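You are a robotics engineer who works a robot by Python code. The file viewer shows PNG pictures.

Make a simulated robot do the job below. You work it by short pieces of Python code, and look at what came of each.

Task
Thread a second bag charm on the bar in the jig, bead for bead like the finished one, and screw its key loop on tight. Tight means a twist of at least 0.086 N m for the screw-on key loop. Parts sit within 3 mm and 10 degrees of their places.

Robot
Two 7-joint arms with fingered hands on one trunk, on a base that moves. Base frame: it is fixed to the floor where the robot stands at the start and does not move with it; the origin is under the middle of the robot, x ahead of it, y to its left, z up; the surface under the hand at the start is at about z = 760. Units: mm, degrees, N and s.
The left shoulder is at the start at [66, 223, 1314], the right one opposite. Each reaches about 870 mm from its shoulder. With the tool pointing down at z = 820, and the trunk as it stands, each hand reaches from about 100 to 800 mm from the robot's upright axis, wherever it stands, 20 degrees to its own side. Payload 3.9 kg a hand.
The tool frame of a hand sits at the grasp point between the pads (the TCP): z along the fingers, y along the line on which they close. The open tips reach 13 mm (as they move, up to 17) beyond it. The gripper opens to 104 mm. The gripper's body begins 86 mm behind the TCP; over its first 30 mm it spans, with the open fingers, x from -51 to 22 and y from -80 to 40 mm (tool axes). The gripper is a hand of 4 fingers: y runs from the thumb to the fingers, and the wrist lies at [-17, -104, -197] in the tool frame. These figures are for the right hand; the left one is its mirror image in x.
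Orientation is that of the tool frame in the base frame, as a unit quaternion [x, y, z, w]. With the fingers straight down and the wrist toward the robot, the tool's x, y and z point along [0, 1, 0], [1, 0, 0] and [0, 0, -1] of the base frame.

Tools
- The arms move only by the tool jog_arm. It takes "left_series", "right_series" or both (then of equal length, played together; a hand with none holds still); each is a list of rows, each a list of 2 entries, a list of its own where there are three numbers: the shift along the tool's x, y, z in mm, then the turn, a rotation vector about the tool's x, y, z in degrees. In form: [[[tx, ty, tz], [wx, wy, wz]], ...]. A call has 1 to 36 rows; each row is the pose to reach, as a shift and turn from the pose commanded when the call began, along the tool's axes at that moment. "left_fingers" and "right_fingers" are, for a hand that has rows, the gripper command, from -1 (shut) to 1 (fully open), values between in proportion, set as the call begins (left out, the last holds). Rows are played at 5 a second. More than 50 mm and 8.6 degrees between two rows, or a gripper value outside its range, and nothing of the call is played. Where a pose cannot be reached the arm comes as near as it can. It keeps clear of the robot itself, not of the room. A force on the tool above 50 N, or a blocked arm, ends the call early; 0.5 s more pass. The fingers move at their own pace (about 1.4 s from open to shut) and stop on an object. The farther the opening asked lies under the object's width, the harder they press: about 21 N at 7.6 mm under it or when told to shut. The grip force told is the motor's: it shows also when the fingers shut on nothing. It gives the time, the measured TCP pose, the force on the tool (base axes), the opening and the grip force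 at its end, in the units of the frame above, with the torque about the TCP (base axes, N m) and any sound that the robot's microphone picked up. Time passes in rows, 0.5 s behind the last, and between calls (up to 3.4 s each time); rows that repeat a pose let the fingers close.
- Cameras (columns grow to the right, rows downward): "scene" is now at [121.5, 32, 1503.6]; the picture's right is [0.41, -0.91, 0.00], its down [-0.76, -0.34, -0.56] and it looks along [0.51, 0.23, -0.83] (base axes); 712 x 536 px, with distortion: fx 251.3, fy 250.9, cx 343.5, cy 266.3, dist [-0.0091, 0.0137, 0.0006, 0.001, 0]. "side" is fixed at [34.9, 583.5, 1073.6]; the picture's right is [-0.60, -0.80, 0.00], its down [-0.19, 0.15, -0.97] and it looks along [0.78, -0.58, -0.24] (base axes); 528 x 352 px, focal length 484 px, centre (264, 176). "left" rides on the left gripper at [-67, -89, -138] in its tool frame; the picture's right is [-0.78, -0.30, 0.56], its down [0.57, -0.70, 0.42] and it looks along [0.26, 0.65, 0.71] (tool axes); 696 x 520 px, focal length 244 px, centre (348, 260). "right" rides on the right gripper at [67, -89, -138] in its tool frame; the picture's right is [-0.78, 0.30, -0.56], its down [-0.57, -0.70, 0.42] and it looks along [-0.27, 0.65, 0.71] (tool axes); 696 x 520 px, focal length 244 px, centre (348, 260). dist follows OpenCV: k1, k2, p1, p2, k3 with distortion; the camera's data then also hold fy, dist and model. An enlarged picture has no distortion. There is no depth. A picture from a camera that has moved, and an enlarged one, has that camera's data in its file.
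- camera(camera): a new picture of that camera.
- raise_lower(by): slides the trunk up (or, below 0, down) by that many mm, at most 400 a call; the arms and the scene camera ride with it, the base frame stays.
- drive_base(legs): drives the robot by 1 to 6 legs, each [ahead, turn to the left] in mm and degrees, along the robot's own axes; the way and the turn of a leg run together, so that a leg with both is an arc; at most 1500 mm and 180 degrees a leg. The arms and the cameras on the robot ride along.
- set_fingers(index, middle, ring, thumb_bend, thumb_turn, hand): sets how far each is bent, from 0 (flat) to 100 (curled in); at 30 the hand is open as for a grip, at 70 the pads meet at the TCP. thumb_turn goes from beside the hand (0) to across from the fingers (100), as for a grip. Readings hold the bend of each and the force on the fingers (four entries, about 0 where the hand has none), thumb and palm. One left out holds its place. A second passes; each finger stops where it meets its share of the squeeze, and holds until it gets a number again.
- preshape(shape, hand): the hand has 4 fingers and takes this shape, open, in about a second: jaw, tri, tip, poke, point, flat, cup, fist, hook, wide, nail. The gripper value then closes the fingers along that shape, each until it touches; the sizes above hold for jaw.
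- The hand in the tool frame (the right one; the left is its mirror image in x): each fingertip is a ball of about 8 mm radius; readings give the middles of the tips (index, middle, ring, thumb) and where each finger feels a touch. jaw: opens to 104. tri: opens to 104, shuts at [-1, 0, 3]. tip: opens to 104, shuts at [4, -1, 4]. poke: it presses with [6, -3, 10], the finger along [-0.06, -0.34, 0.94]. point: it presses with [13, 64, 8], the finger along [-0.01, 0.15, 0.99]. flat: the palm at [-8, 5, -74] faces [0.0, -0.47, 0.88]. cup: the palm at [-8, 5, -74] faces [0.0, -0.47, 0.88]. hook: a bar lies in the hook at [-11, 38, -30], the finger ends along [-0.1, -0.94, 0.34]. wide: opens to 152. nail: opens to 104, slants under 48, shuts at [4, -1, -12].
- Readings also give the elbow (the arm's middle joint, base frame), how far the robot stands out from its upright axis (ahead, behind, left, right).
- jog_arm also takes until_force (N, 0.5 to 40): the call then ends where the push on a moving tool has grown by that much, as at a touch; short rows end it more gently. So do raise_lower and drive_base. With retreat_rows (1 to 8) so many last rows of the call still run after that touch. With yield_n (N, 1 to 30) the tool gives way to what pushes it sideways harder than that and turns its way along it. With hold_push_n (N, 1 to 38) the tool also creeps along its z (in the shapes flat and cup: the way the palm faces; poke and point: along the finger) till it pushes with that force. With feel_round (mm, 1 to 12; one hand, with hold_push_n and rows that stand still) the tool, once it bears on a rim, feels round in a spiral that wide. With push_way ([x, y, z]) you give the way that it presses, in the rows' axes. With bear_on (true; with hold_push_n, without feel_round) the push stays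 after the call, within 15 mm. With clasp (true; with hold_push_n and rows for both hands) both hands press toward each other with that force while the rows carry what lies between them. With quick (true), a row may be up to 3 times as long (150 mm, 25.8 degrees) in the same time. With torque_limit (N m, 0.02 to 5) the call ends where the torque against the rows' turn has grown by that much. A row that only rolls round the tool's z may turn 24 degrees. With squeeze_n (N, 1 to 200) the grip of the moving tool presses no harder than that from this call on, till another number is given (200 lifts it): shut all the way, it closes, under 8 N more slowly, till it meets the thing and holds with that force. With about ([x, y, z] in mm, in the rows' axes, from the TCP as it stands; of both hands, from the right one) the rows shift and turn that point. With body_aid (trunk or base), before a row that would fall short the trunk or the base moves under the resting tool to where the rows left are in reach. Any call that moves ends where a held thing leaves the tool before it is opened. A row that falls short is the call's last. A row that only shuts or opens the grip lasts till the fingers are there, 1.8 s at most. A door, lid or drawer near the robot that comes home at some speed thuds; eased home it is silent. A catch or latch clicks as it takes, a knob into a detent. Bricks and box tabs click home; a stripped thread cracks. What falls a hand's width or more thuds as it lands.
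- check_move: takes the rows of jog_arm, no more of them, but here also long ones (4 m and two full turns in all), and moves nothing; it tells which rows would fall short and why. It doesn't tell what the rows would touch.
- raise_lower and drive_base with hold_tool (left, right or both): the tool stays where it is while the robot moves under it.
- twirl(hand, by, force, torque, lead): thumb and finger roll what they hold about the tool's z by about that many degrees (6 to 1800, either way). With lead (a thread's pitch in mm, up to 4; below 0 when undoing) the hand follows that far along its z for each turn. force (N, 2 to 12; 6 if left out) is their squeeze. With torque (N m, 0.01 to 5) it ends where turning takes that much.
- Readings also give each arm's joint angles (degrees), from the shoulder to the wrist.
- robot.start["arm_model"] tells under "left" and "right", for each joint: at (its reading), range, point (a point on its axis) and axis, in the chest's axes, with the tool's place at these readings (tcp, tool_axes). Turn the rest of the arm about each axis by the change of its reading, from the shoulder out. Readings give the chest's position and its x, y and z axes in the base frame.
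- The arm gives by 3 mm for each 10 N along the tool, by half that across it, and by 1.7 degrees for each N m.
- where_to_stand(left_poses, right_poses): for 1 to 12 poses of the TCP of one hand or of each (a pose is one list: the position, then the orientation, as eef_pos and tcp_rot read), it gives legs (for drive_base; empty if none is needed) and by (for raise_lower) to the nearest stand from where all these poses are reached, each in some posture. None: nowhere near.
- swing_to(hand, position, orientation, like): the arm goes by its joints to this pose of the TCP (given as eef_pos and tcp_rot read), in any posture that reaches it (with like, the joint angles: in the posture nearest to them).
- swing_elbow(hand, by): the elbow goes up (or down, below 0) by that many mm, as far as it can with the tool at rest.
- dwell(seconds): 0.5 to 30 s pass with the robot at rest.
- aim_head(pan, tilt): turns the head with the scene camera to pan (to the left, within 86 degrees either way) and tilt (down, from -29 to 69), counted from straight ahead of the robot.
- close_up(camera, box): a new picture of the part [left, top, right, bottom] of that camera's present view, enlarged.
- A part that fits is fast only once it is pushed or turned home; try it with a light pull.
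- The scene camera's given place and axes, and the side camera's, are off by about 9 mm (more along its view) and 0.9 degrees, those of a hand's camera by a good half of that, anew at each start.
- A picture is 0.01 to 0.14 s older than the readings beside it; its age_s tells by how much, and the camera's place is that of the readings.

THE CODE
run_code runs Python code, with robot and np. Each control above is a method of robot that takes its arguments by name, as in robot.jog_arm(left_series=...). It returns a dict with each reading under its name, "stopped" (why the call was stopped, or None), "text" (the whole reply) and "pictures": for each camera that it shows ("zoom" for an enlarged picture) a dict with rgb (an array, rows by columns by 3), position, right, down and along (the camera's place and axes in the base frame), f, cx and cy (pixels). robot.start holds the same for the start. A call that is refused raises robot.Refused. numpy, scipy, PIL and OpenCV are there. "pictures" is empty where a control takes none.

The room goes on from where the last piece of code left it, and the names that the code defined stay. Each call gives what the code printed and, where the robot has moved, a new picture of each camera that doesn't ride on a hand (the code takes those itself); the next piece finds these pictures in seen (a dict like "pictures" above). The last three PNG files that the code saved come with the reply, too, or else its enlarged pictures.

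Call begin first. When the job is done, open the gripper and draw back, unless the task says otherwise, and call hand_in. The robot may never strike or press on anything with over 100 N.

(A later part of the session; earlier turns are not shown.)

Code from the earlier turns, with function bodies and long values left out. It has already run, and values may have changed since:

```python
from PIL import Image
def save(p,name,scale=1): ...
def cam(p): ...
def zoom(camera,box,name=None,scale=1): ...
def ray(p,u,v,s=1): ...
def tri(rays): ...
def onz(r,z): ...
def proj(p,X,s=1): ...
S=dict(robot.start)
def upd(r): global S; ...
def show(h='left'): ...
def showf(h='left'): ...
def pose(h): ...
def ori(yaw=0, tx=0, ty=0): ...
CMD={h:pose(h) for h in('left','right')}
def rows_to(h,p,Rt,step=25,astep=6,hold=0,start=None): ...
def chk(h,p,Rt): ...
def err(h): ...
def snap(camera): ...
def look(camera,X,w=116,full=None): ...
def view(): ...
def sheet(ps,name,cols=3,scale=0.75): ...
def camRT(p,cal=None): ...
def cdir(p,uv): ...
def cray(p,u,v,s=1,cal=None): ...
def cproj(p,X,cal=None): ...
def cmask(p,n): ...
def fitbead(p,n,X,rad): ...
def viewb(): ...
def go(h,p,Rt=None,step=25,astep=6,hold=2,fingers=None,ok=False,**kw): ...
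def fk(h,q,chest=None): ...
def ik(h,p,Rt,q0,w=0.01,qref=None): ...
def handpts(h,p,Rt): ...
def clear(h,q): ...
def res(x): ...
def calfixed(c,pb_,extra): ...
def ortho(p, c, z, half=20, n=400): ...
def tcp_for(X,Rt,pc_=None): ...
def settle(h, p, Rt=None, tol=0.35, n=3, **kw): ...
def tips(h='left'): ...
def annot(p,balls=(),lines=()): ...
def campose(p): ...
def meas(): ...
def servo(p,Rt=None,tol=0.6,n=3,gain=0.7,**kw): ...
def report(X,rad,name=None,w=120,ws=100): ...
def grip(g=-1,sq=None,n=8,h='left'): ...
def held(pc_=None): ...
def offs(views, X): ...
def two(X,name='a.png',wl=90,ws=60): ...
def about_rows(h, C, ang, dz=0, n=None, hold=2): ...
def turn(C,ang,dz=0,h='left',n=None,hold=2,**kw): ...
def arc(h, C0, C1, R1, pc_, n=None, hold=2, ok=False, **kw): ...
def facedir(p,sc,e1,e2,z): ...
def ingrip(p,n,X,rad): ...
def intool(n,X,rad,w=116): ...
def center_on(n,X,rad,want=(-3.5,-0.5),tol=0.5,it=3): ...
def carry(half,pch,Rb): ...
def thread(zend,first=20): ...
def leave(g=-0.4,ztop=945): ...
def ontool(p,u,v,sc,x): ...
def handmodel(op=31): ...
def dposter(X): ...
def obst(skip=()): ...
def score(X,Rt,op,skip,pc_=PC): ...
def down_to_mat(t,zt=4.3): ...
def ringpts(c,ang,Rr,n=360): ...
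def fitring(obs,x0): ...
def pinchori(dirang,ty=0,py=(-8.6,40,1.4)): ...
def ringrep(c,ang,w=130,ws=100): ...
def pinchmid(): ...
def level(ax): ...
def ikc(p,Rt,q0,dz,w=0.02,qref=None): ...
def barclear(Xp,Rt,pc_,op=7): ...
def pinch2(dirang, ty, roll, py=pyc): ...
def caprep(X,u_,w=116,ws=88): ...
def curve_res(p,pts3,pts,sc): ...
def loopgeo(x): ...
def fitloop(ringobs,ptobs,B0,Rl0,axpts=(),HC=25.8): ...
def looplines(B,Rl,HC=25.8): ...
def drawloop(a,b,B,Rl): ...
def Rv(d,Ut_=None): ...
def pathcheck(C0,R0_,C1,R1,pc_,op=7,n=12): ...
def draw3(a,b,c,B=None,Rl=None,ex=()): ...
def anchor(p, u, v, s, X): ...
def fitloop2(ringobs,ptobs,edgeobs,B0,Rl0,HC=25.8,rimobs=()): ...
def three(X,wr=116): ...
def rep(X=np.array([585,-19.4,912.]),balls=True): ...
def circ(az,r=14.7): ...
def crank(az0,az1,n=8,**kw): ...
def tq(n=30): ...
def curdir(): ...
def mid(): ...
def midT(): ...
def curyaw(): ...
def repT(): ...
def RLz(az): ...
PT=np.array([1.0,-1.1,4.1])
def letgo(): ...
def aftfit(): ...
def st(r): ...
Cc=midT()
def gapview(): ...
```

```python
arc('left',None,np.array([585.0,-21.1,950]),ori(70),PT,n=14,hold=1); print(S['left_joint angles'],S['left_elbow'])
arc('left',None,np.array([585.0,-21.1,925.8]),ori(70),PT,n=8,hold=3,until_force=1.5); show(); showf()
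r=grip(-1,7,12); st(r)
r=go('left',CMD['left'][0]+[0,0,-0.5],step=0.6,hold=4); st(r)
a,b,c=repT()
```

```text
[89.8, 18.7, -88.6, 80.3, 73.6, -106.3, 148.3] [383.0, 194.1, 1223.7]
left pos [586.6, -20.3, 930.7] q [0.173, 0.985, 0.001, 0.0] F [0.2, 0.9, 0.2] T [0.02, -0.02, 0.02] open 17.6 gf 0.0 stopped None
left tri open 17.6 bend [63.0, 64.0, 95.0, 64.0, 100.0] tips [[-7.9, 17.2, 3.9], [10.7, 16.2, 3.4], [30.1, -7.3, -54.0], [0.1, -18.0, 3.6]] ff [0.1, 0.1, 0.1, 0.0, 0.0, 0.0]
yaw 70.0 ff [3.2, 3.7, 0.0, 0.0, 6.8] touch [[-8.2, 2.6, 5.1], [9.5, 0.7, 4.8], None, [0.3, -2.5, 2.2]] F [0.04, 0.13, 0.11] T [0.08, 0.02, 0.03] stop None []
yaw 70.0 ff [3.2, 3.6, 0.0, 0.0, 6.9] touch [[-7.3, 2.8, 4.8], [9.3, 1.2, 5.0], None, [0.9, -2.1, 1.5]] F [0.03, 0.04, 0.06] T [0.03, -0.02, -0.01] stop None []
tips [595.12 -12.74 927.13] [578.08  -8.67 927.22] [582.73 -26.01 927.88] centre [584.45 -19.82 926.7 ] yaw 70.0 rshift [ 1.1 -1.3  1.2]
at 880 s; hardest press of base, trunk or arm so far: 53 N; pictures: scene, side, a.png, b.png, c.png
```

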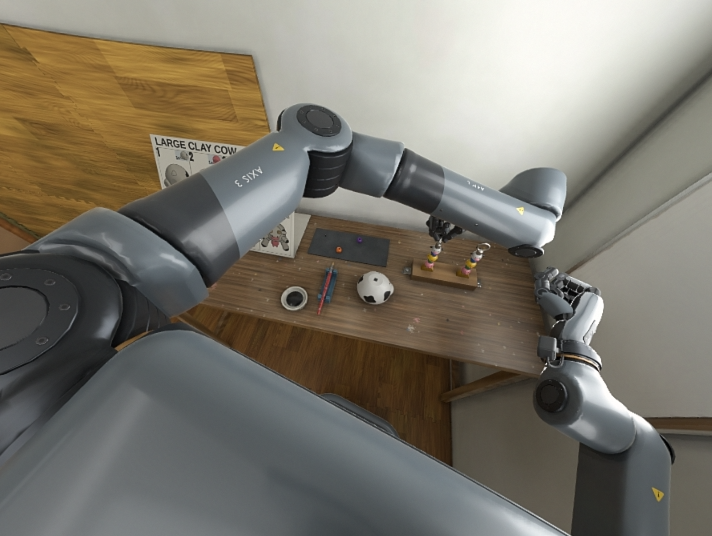

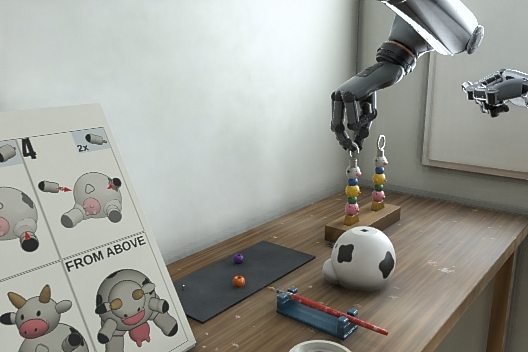

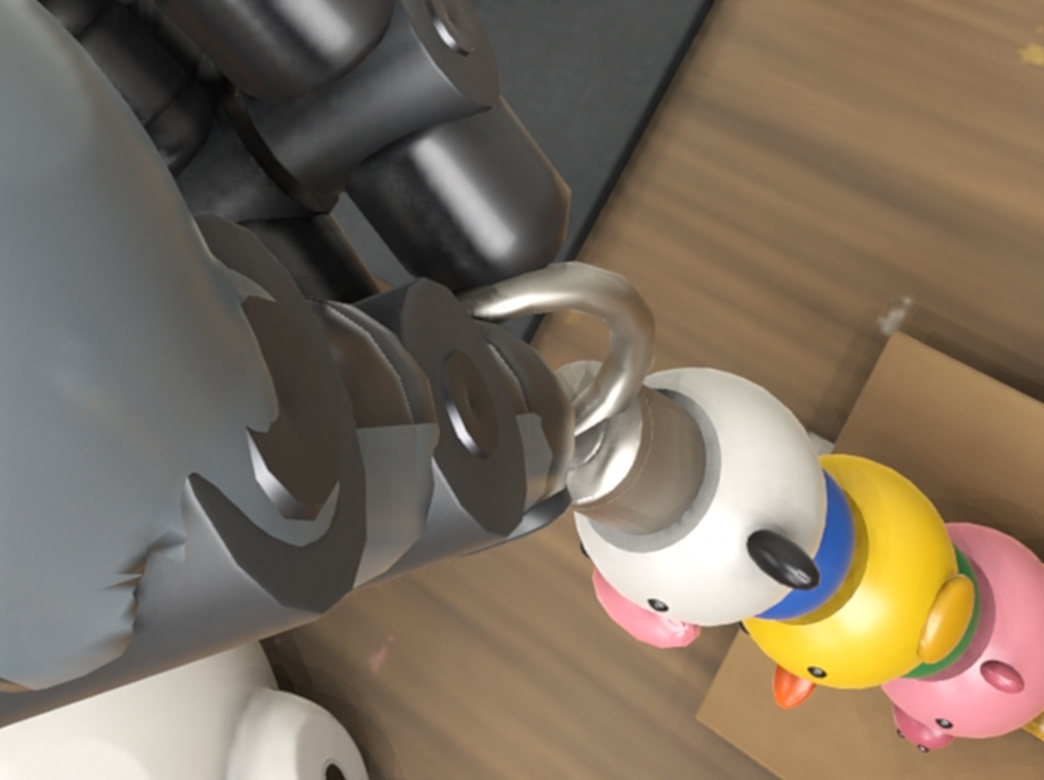

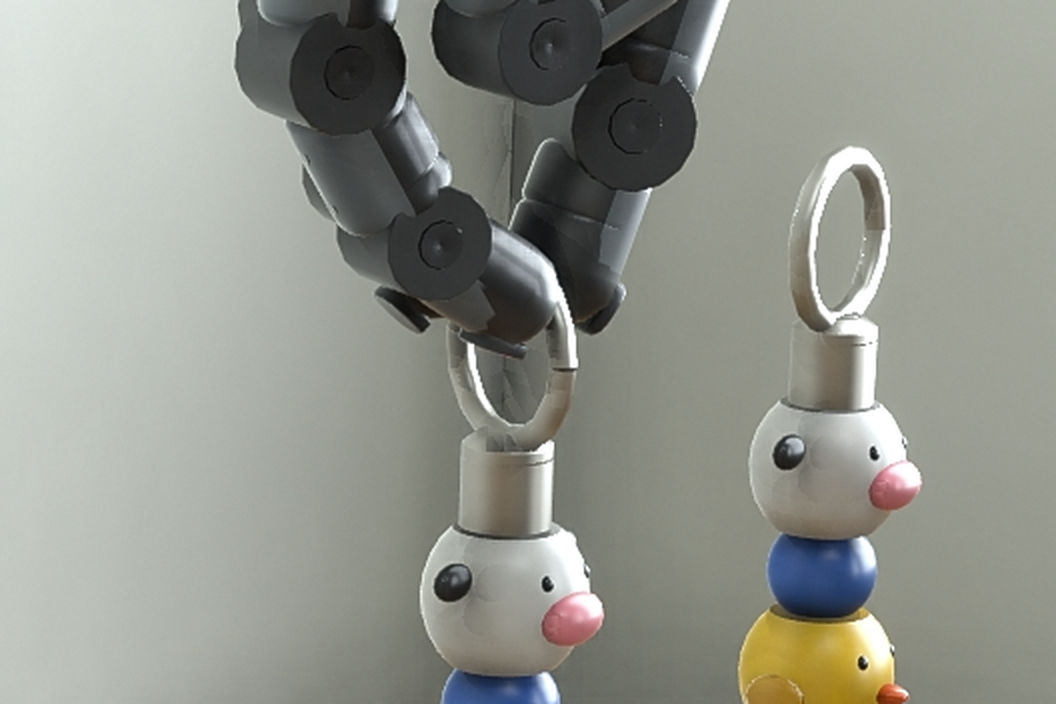

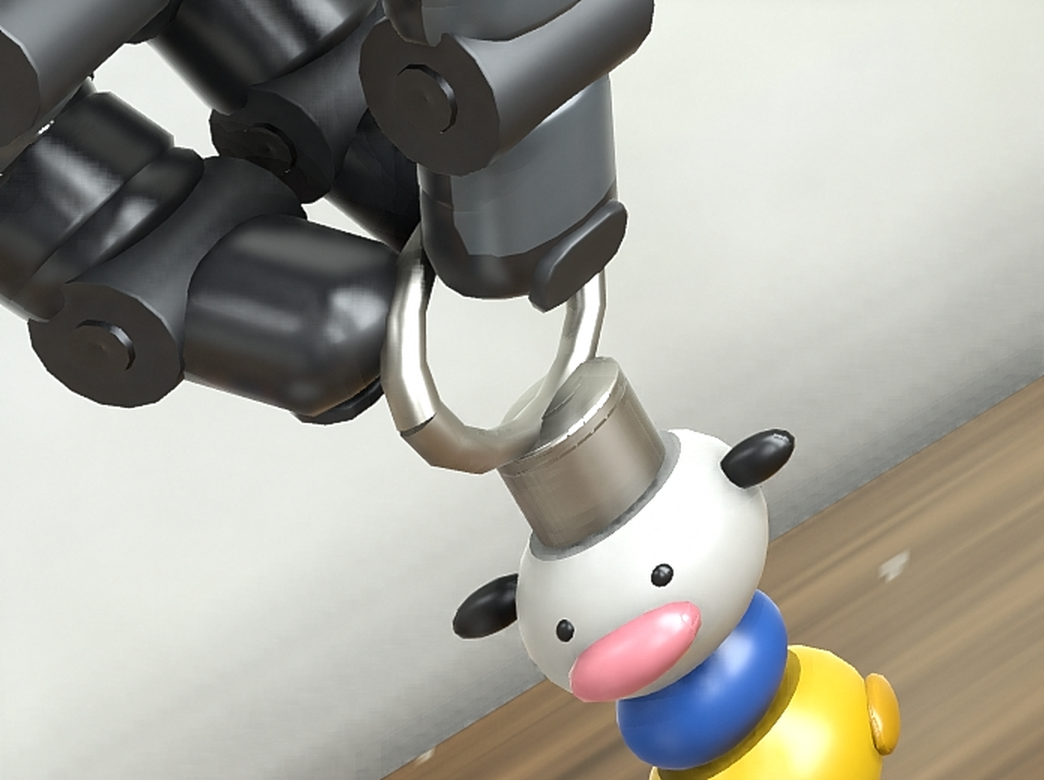

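```python
Cc=midT()
for k in range(8):
    r=turn(Cc,-10,dz=-0.06,n=5,hold=3,torque_limit=0.03); st(r)
    ff=S['left_finger forces']
    if r['stopped'] or min(ff[0],ff[4])<1.5 or ff[0]-ff[1]>3.0: break
tq(20)
showf(); print(S['left_joint angles'])
a,b,c=repT()
```

```text
yaw 60.0 ff [3.9, 3.6, 0.1, 0.1, 7.3] touch [[-8.3, 2.3, 5.2], [9.5, 0.0, 5.1], None, [1.1, -2.0, 1.8]] F [-0.16, -0.45, 0.97] T [0.02, -0.02, 0.0] stop None []
yaw 50.0 ff [4.1, 3.2, 0.1, 0.0, 7.3] touch [[-6.2, 2.4, 5.4], [10.4, 0.5, 4.0], None, [2.2, -2.1, 2.3]] F [-0.12, -0.12, 0.03] T [-0.01, 0.0, -0.01] stop None []
yaw 40.0 ff [4.1, 3.4, 0.0, 0.1, 7.5] touch [[-7.3, 3.0, 5.1], [10.2, 0.8, 4.0], None, [1.8, -1.8, 1.2]] F [0.03, -0.25, 0.24] T [-0.01, -0.03, -0.03] stop None []
yaw 30.0 ff [4.3, 2.5, 0.0, 0.0, 6.7] touch [[-8.3, 3.0, 4.9], [9.7, 0.4, 5.4], None, [0.6, -1.7, 1.5]] F [0.03, 0.04, 0.18] T [0.03, 0.0, 0.01] stop None []
yaw 20.0 ff [4.0, 2.6, 0.1, 0.0, 6.5] touch [[-7.9, 2.8, 4.8], [10.0, 1.3, 5.4], None, [0.3, -1.9, 1.9]] F [-0.04, -0.55, 0.7] T [0.02, -0.01, 0.04] stop None []
yaw 10.0 ff [4.2, 2.8, 0.1, 0.0, 7.2] touch [[-7.9, 4.0, 5.5], [10.0, 1.4, 5.1], None, [0.8, -2.0, 2.3]] F [-0.17, -0.55, 0.82] T [-0.02, -0.04, 0.0] stop None []
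yaw 0.0 ff [4.6, 2.9, 0.0, 0.0, 6.9] touch [[-8.0, 3.1, 4.8], [9.8, 0.9, 5.5], None, [1.2, -2.5, 2.5]] F [-0.03, 0.15, 2.39] T [-0.01, -0.05, 0.01] stop None []
yaw -10.0 ff [4.7, 2.8, 0.0, 0.1, 7.2] touch [[-8.1, 3.2, 5.0], [10.0, 1.1, 5.5], None, [1.2, -1.5, 2.6]] F [0.0, -0.57, 0.79] T [0.02, -0.03, 0.0] stop None []
torque [0.0005, -0.023, 0.0095] +- [0.0047, 0.0044, 0.0059] force [-0.06  0.02  0.14] ff [4.25 2.75 0.03 0.03 6.84 0.02] clock 904.7
left tri open 0.0 bend [70.0, 70.0, 100.0, 70.0, 100.0] tips [[-6.8, 8.2, 4.6], [10.7, 7.3, 3.9], [29.4, -3.9, -64.6], [1.2, -8.0, 2.8]] ff [4.2, 2.6, 0.1, 0.0, 6.7, 0.0]
[89.1, 43.4, -101.4, 108.1, 45.1, -57.3, 94.0]
tips [589.88 -28.38 925.28] [591.98 -10.99 926.05] [575.28 -17.73 927.07] centre [582.05 -19.11 925.79] yaw -10.0 rshift [ 1.  -1.2  1.2]
at 905 s; hardest press of base, trunk or arm so far: 53 N; pictures: scene, side, a.png, b.png, c.png
```

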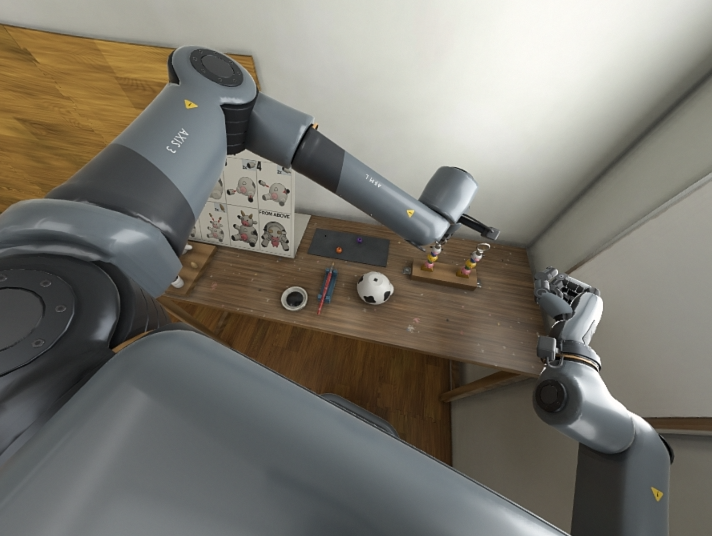

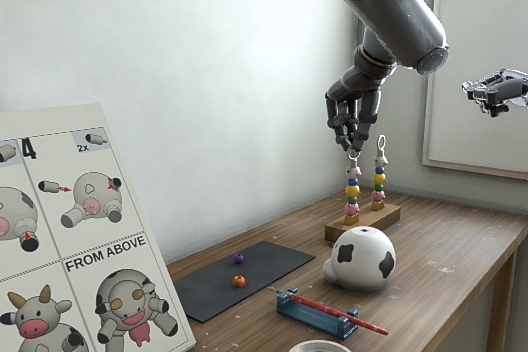

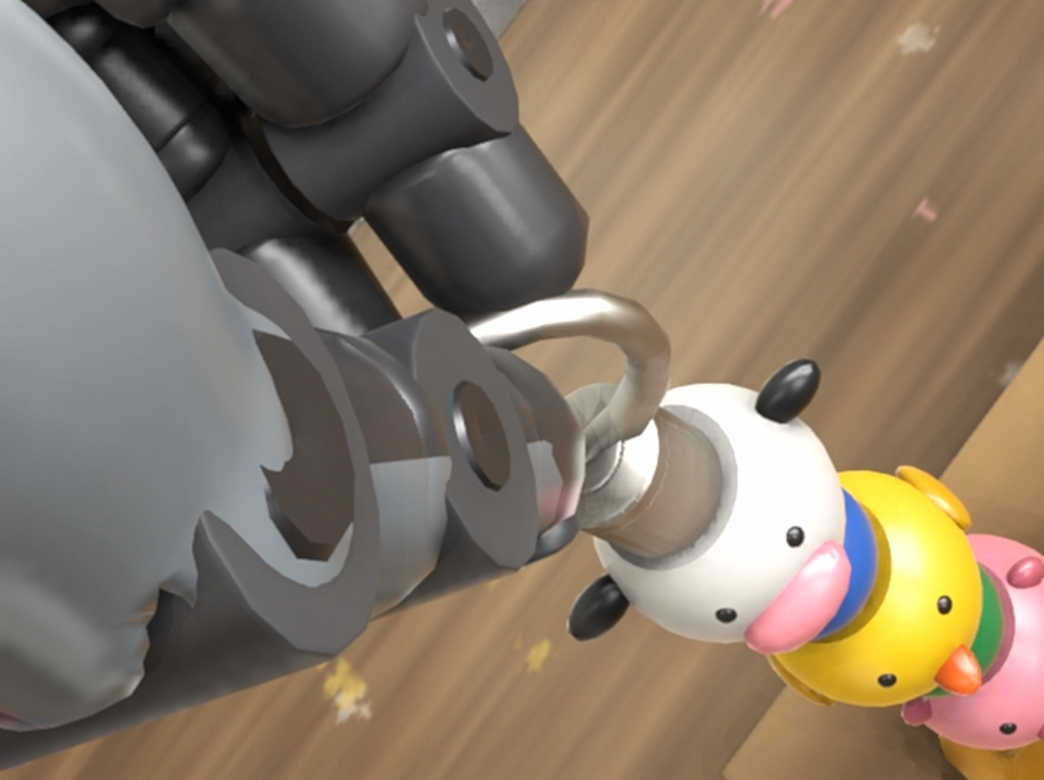

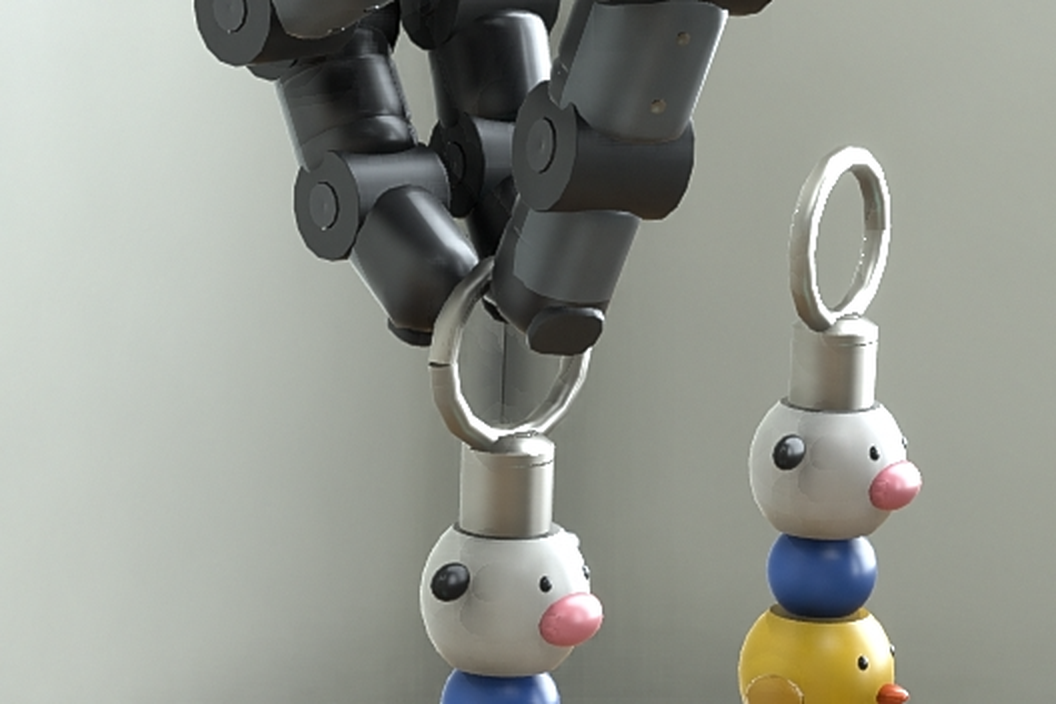

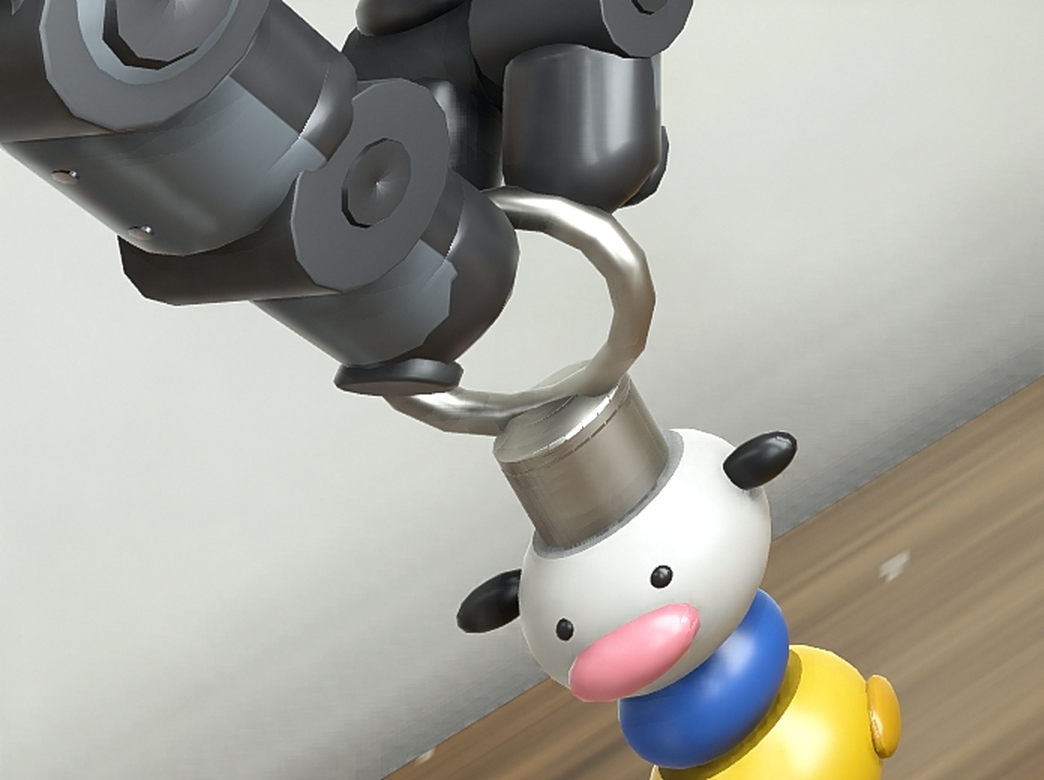

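```python
for k in range(5):
    r=turn(Cc,-10,dz=-0.04,n=5,hold=3,torque_limit=0.03); st(r)
    ff=S['left_finger forces']
    if r['stopped'] or min(ff[0],ff[4])<1.5 or ff[0]-ff[1]>3.0: break
tq(20)
showf(); print(S['left_joint angles'])
a,b,c=repT()
```

```text
yaw -20.0 ff [3.7, 2.9, 0.0, 0.0, 6.3] touch [[-8.0, 1.4, 5.1], [9.6, 0.3, 4.9], None, [0.2, -1.4, 2.2]] F [-0.02, -0.21, 0.51] T [0.02, -0.05, -0.02] stop None []
yaw -30.0 ff [4.1, 2.5, 0.0, 0.1, 6.5] touch [[-7.8, 2.9, 4.7], [10.1, -0.3, 4.8], None, [1.4, -2.1, 1.8]] F [-0.18, 0.51, 0.74] T [-0.02, -0.05, 0.04] stop None []
yaw -40.0 ff [4.0, 2.9, 0.0, 0.0, 6.8] touch [[-7.2, 1.9, 5.5], [9.9, 1.5, 4.6], None, [1.2, -1.8, 2.1]] F [-0.35, 0.16, 1.54] T [-0.02, -0.02, -0.01] stop None []
yaw -50.0 ff [4.0, 2.7, 0.0, 0.0, 6.8] touch [[-7.2, 2.9, 5.2], [9.7, 1.0, 4.6], None, [0.6, -2.2, 2.6]] F [-0.32, -0.35, 0.44] T [-0.02, 0.01, -0.01] stop None []
yaw -60.0 ff [4.3, 2.8, 0.0, 0.0, 6.9] touch [[-7.1, 2.2, 5.1], [9.2, 0.3, 5.4], None, [1.0, -1.8, 2.0]] F [-0.22, 0.48, 1.27] T [-0.05, -0.01, 0.0] stop None []
torque [-0.026, -0.0065, 0.01] +- [0.0036, 0.0046, 0.0046] force [0.09 0.04 0.35] ff [3.85 3.21 0.03 0.03 7.02 0.02] clock 923.3
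left tri open 0.0 bend [70.0, 70.0, 100.0, 70.0, 100.0] tips [[-7.5, 9.4, 4.3], [10.7, 7.2, 4.0], [29.4, -3.9, -64.6], [1.6, -8.0, 2.2]] ff [3.3, 3.7, 0.1, 0.0, 7.1, 0.0]
[99.5, 45.9, -111.4, 102.3, 86.4, -19.5, 20.4]
tips [581.81 -33.74 926.49] [596.51 -22.79 926.85] [581.06 -14.12 928.57] centre [583.97 -20.41 926.69] yaw -60.0 rshift [ 1.  -1.2  1.2]
at 923 s; hardest press of base, trunk or arm so far: 53 N; pictures: scene, side, a.png, b.png, c.png
```

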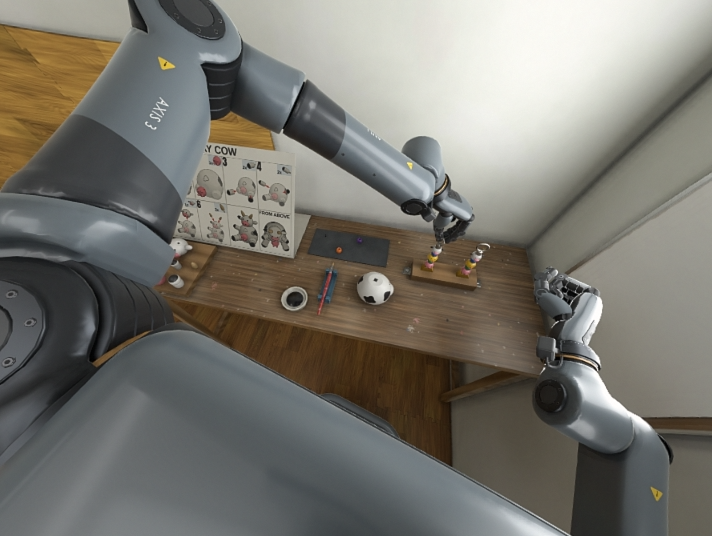

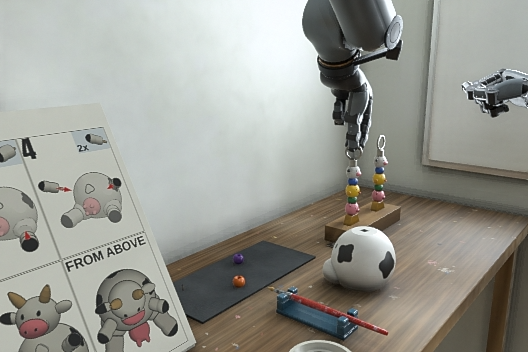

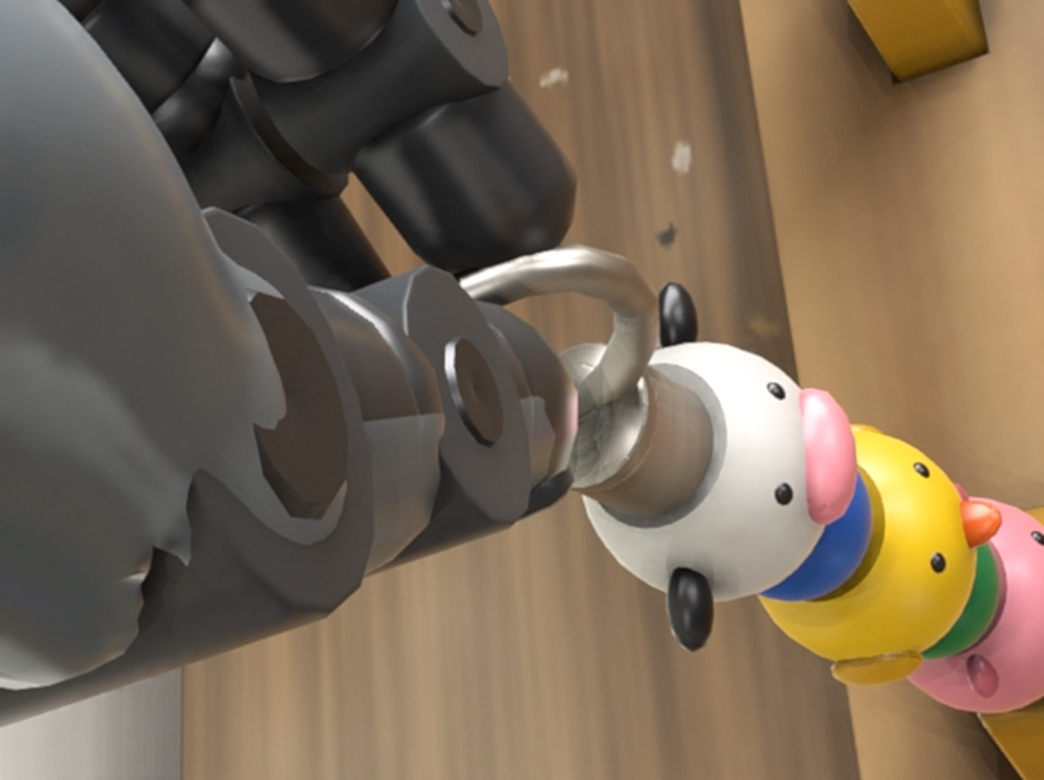

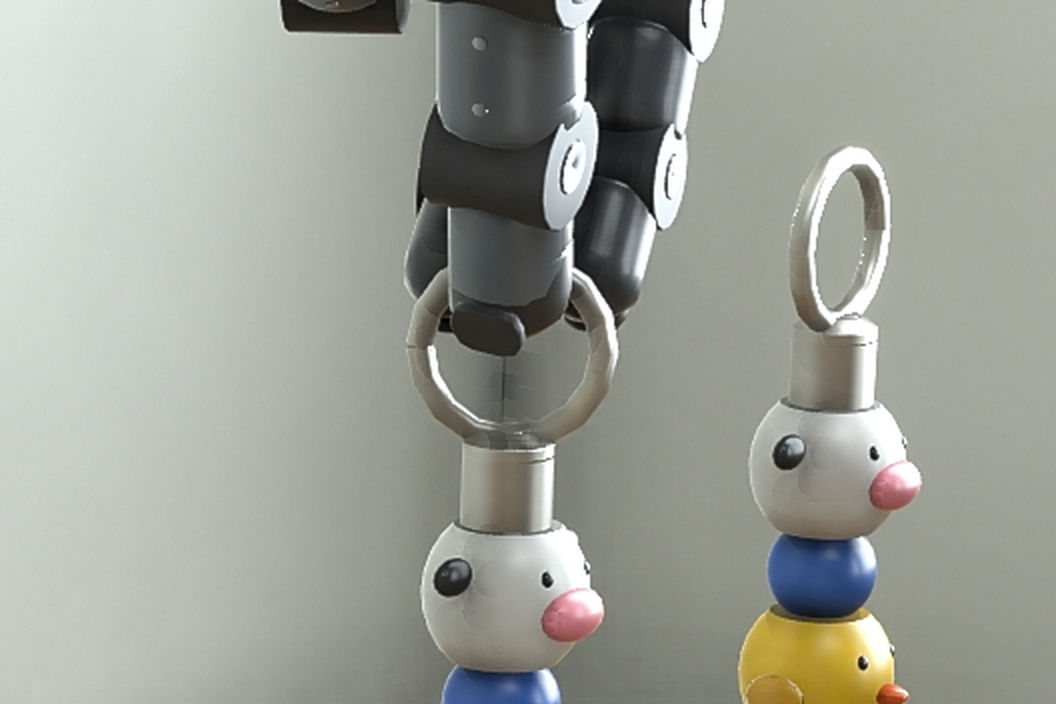

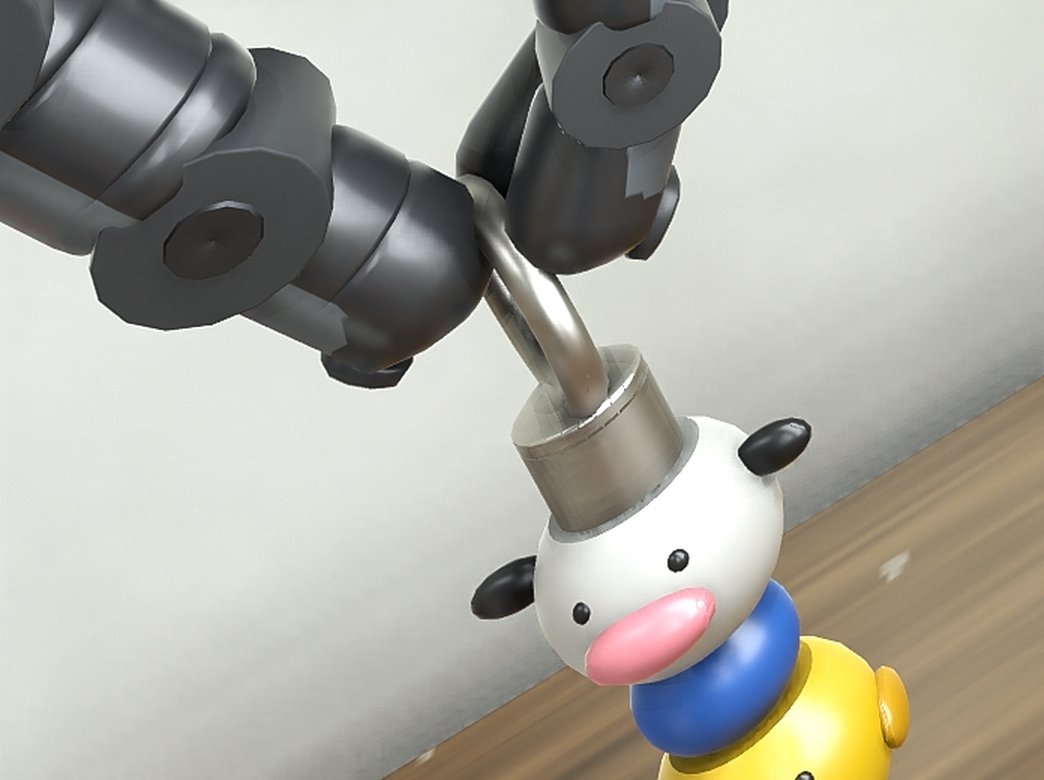

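```python
r=upd(robot.dwell(seconds=0.5)); st(r); print(curyaw(),midT(),Cc)
for k in range(6):
    if curyaw()<-106: break
    r=turn(Cc,-8.3,dz=-0.05,n=5,hold=3,torque_limit=0.03); st(r)
    ff=S['left_finger forces']
    if r['stopped'] or min(ff[0],ff[4])<1.5 or ff[0]-ff[1]>3.0: break
tq(20)
showf(); print(S['left_joint angles'],S['stands out'])
a,b,c=repT()
```

```text
yaw -60.0 ff [3.3, 3.8, 0.1, 0.1, 7.1] touch [[-6.8, 3.8, 4.3], [9.8, 0.9, 4.7], None, [1.2, -2.1, 2.4]] F [-0.38, 0.08, 0.34] T [-0.04, -0.02, -0.02] stop None []
-59.99999999999997 [585.   -21.1  924.62] [585.  -21.1 925.3]
yaw -68.3 ff [3.9, 3.2, 0.0, 0.1, 7.1] touch [[-7.1, 3.1, 4.2], [9.4, 1.2, 3.9], None, [1.5, -2.1, 1.9]] F [-0.6, 0.22, 0.45] T [-0.02, -0.01, 0.01] stop None []
yaw -76.6 ff [4.0, 2.8, 0.0, 0.0, 6.8] touch [[-8.2, 2.9, 4.8], [9.9, -0.2, 4.8], None, [0.6, -2.3, 1.9]] F [-0.28, -0.06, 0.48] T [-0.03, 0.01, -0.03] stop None []
yaw -84.9 ff [4.2, 2.7, 0.0, 0.0, 6.9] touch [[-6.9, 3.0, 5.1], [10.2, 0.9, 5.4], None, [0.7, -2.0, 2.6]] F [-0.15, -0.04, 0.9] T [-0.03, 0.01, 0.01] stop None []
yaw -93.2 ff [4.2, 2.9, 0.0, 0.0, 7.0] touch [[-6.8, 3.2, 5.1], [11.0, 1.3, 4.2], None, [2.4, -2.0, 2.4]] F [0.03, 0.2, 0.23] T [-0.04, -0.01, 0.01] stop None []
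yaw -101.5 ff [4.1, 2.9, 0.0, 0.0, 7.1] touch [[-7.1, 2.9, 4.9], [9.5, 0.8, 4.9], None, [0.7, -1.9, 2.2]] F [-0.37, 0.25, 0.87] T [-0.03, 0.03, 0.03] stop None []
yaw -109.8 ff [4.3, 2.9, 0.1, 0.0, 7.1] touch [[-6.9, 3.2, 5.6], [9.8, 1.7, 5.0], None, [1.6, -2.2, 1.9]] F [-0.32, 0.09, 1.26] T [-0.02, 0.02, -0.01] stop None []
torque [-0.026, 0.006, 0.015] +- [0.005, 0.0036, 0.0049] force [-0.16  0.24  0.66] ff [4.23 2.6  0.03 0.03 6.72 0.02] clock 944.2
left tri open 0.0 bend [70.0, 70.0, 100.0, 70.0, 100.0] tips [[-7.3, 7.1, 3.8], [12.4, 7.0, 3.9], [29.4, -3.9, -64.6], [-0.6, -8.4, 3.0]] ff [4.0, 2.5, 0.1, 0.0, 6.4, 0.0]
[82.5, 35.6, -80.7, 73.1, 125.7, -62.7, -67.9] [688.0, 235.0, 360.0, 345.0]
tips [573.65 -24.11 925.11] [592.21 -30.72 925.05] [585.23 -11.81 925.91] centre [584.25 -19.22 924.82] yaw -109.8 rshift [ 0.9 -1.2  1.2]
at 944 s; hardest press of base, trunk or arm so far: 53 N; pictures: scene, side, a.png, b.png, c.png
```

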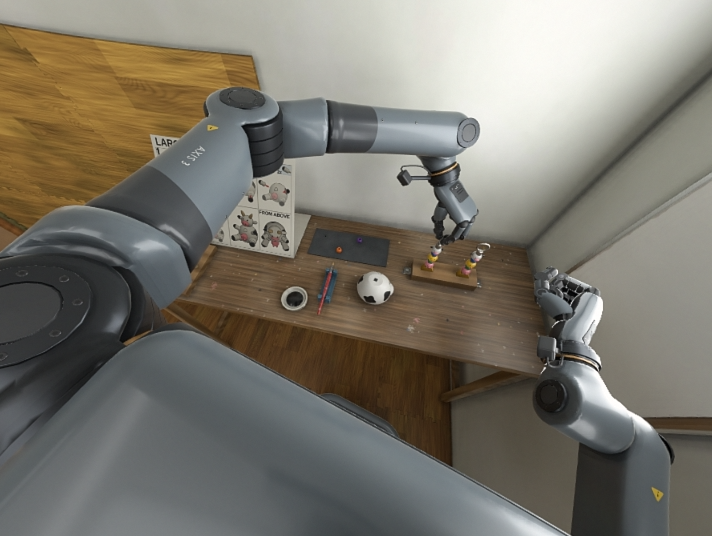

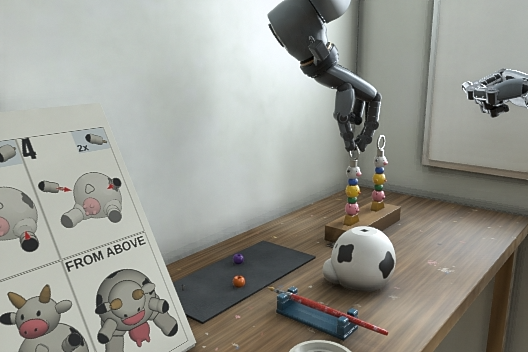

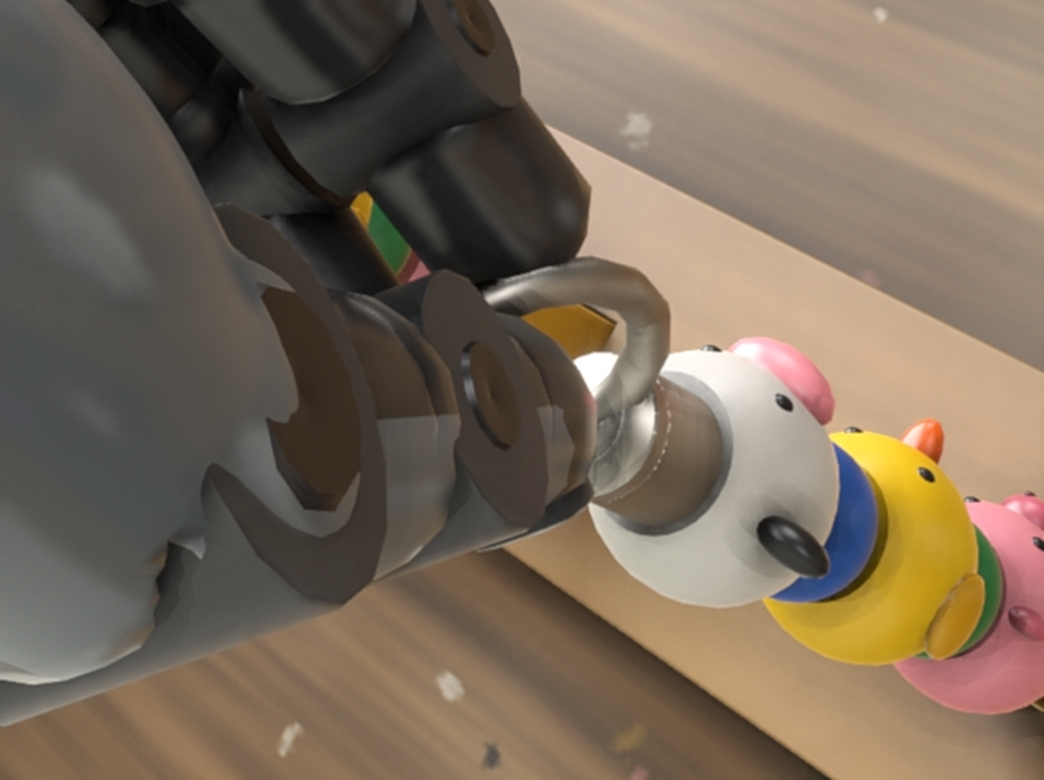

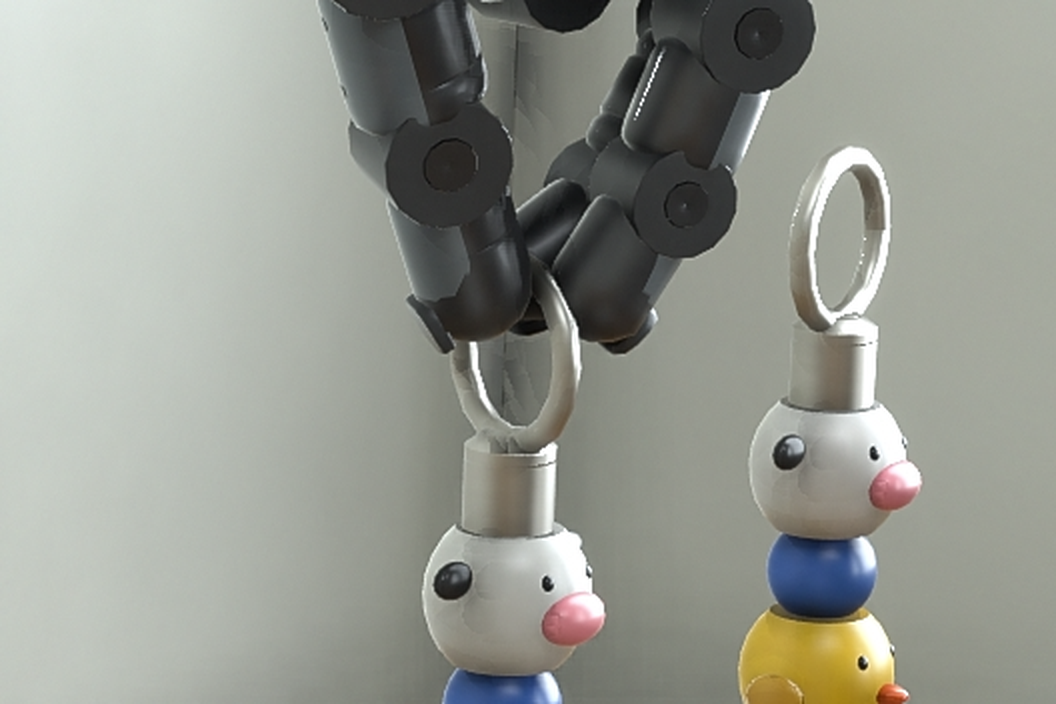

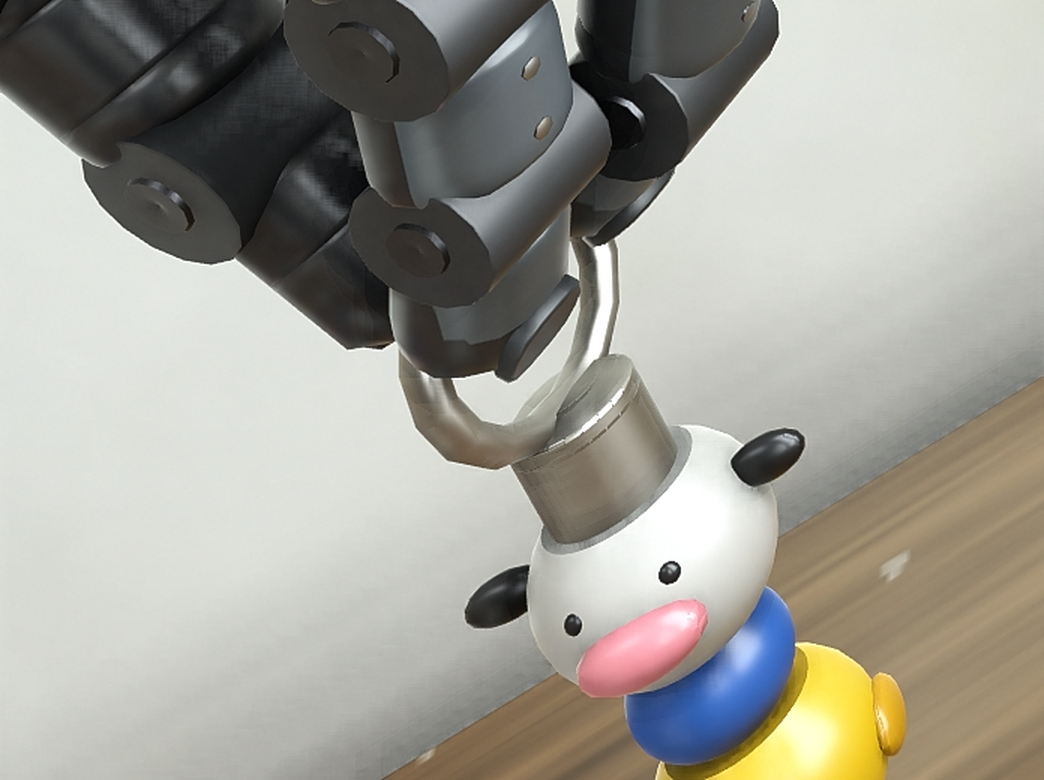

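```python
print({k:v for k,v in S.items() if not k.startswith(('left','right')) and k not in('text',)}.keys())
print([k for k in S if k.startswith('left')])
letgo()
arc('left',None,np.array([584.5,-20.0,950]),ori(-20),PT,n=14,hold=0)
r=upd(robot.swing_elbow(hand='left',by=-60))
old=np.asarray(Image.open('a.png')).copy()
gapview()
```

```text
dict_keys(['stopped', 'clock', 'trunk travel left (down, up)', 'robot x, y, heading', 'stands out', 'chest position', 'chest axes', 'head pan, tilt', 'pictures', 'arm_model', 'taken', 'the right forearm leant on something, up to 68 N', 'hardest press of base, trunk or arm so far', 'stops so far', 'stopped in row 4 (right hand)', 'the right forearm leant on something, up to 18 N', 'the right forearm leant on something, up to 9 N', 'the right forearm leant on something, up to 10 N', 'the right forearm leant on something, up to 12 N', 'stopped in row 3 (left hand)', 'stopped in row 15 (left hand)', 'stopped in row 6 (left hand)', 'stopped in row 13 (left hand)', 'stopped in row 11 (left hand)', 'stopped in row 12 (left hand)', 'stopped in row 2 (left hand)'])
['left_eef_pos', 'left_tcp_rot', 'left_force', 'left_wrist_torque', 'left_opening', 'left_gripper_force', 'left_shape', 'left_bend', 'left_finger forces', 'left_fingertips', 'left_joint angles', 'left_elbow', 'left_mean force', "left joints allow a turn about the tool's z of", 'left hand out of reach, approached as far as the arm can', 'left_touch']
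left tri open 18.0 bend [63.0, 62.0, 95.0, 63.0, 100.0] tips [[-7.5, 16.9, 4.2], [10.9, 17.2, 4.3], [30.3, -7.3, -54.0], [0.3, -17.8, 3.7]] ff [0.0, 0.0, 0.1, 0.1, 0.1, 0.0]
at 953 s; hardest press of base, trunk or arm so far: 53 N; pictures: scene, side, a.png, b.png
```

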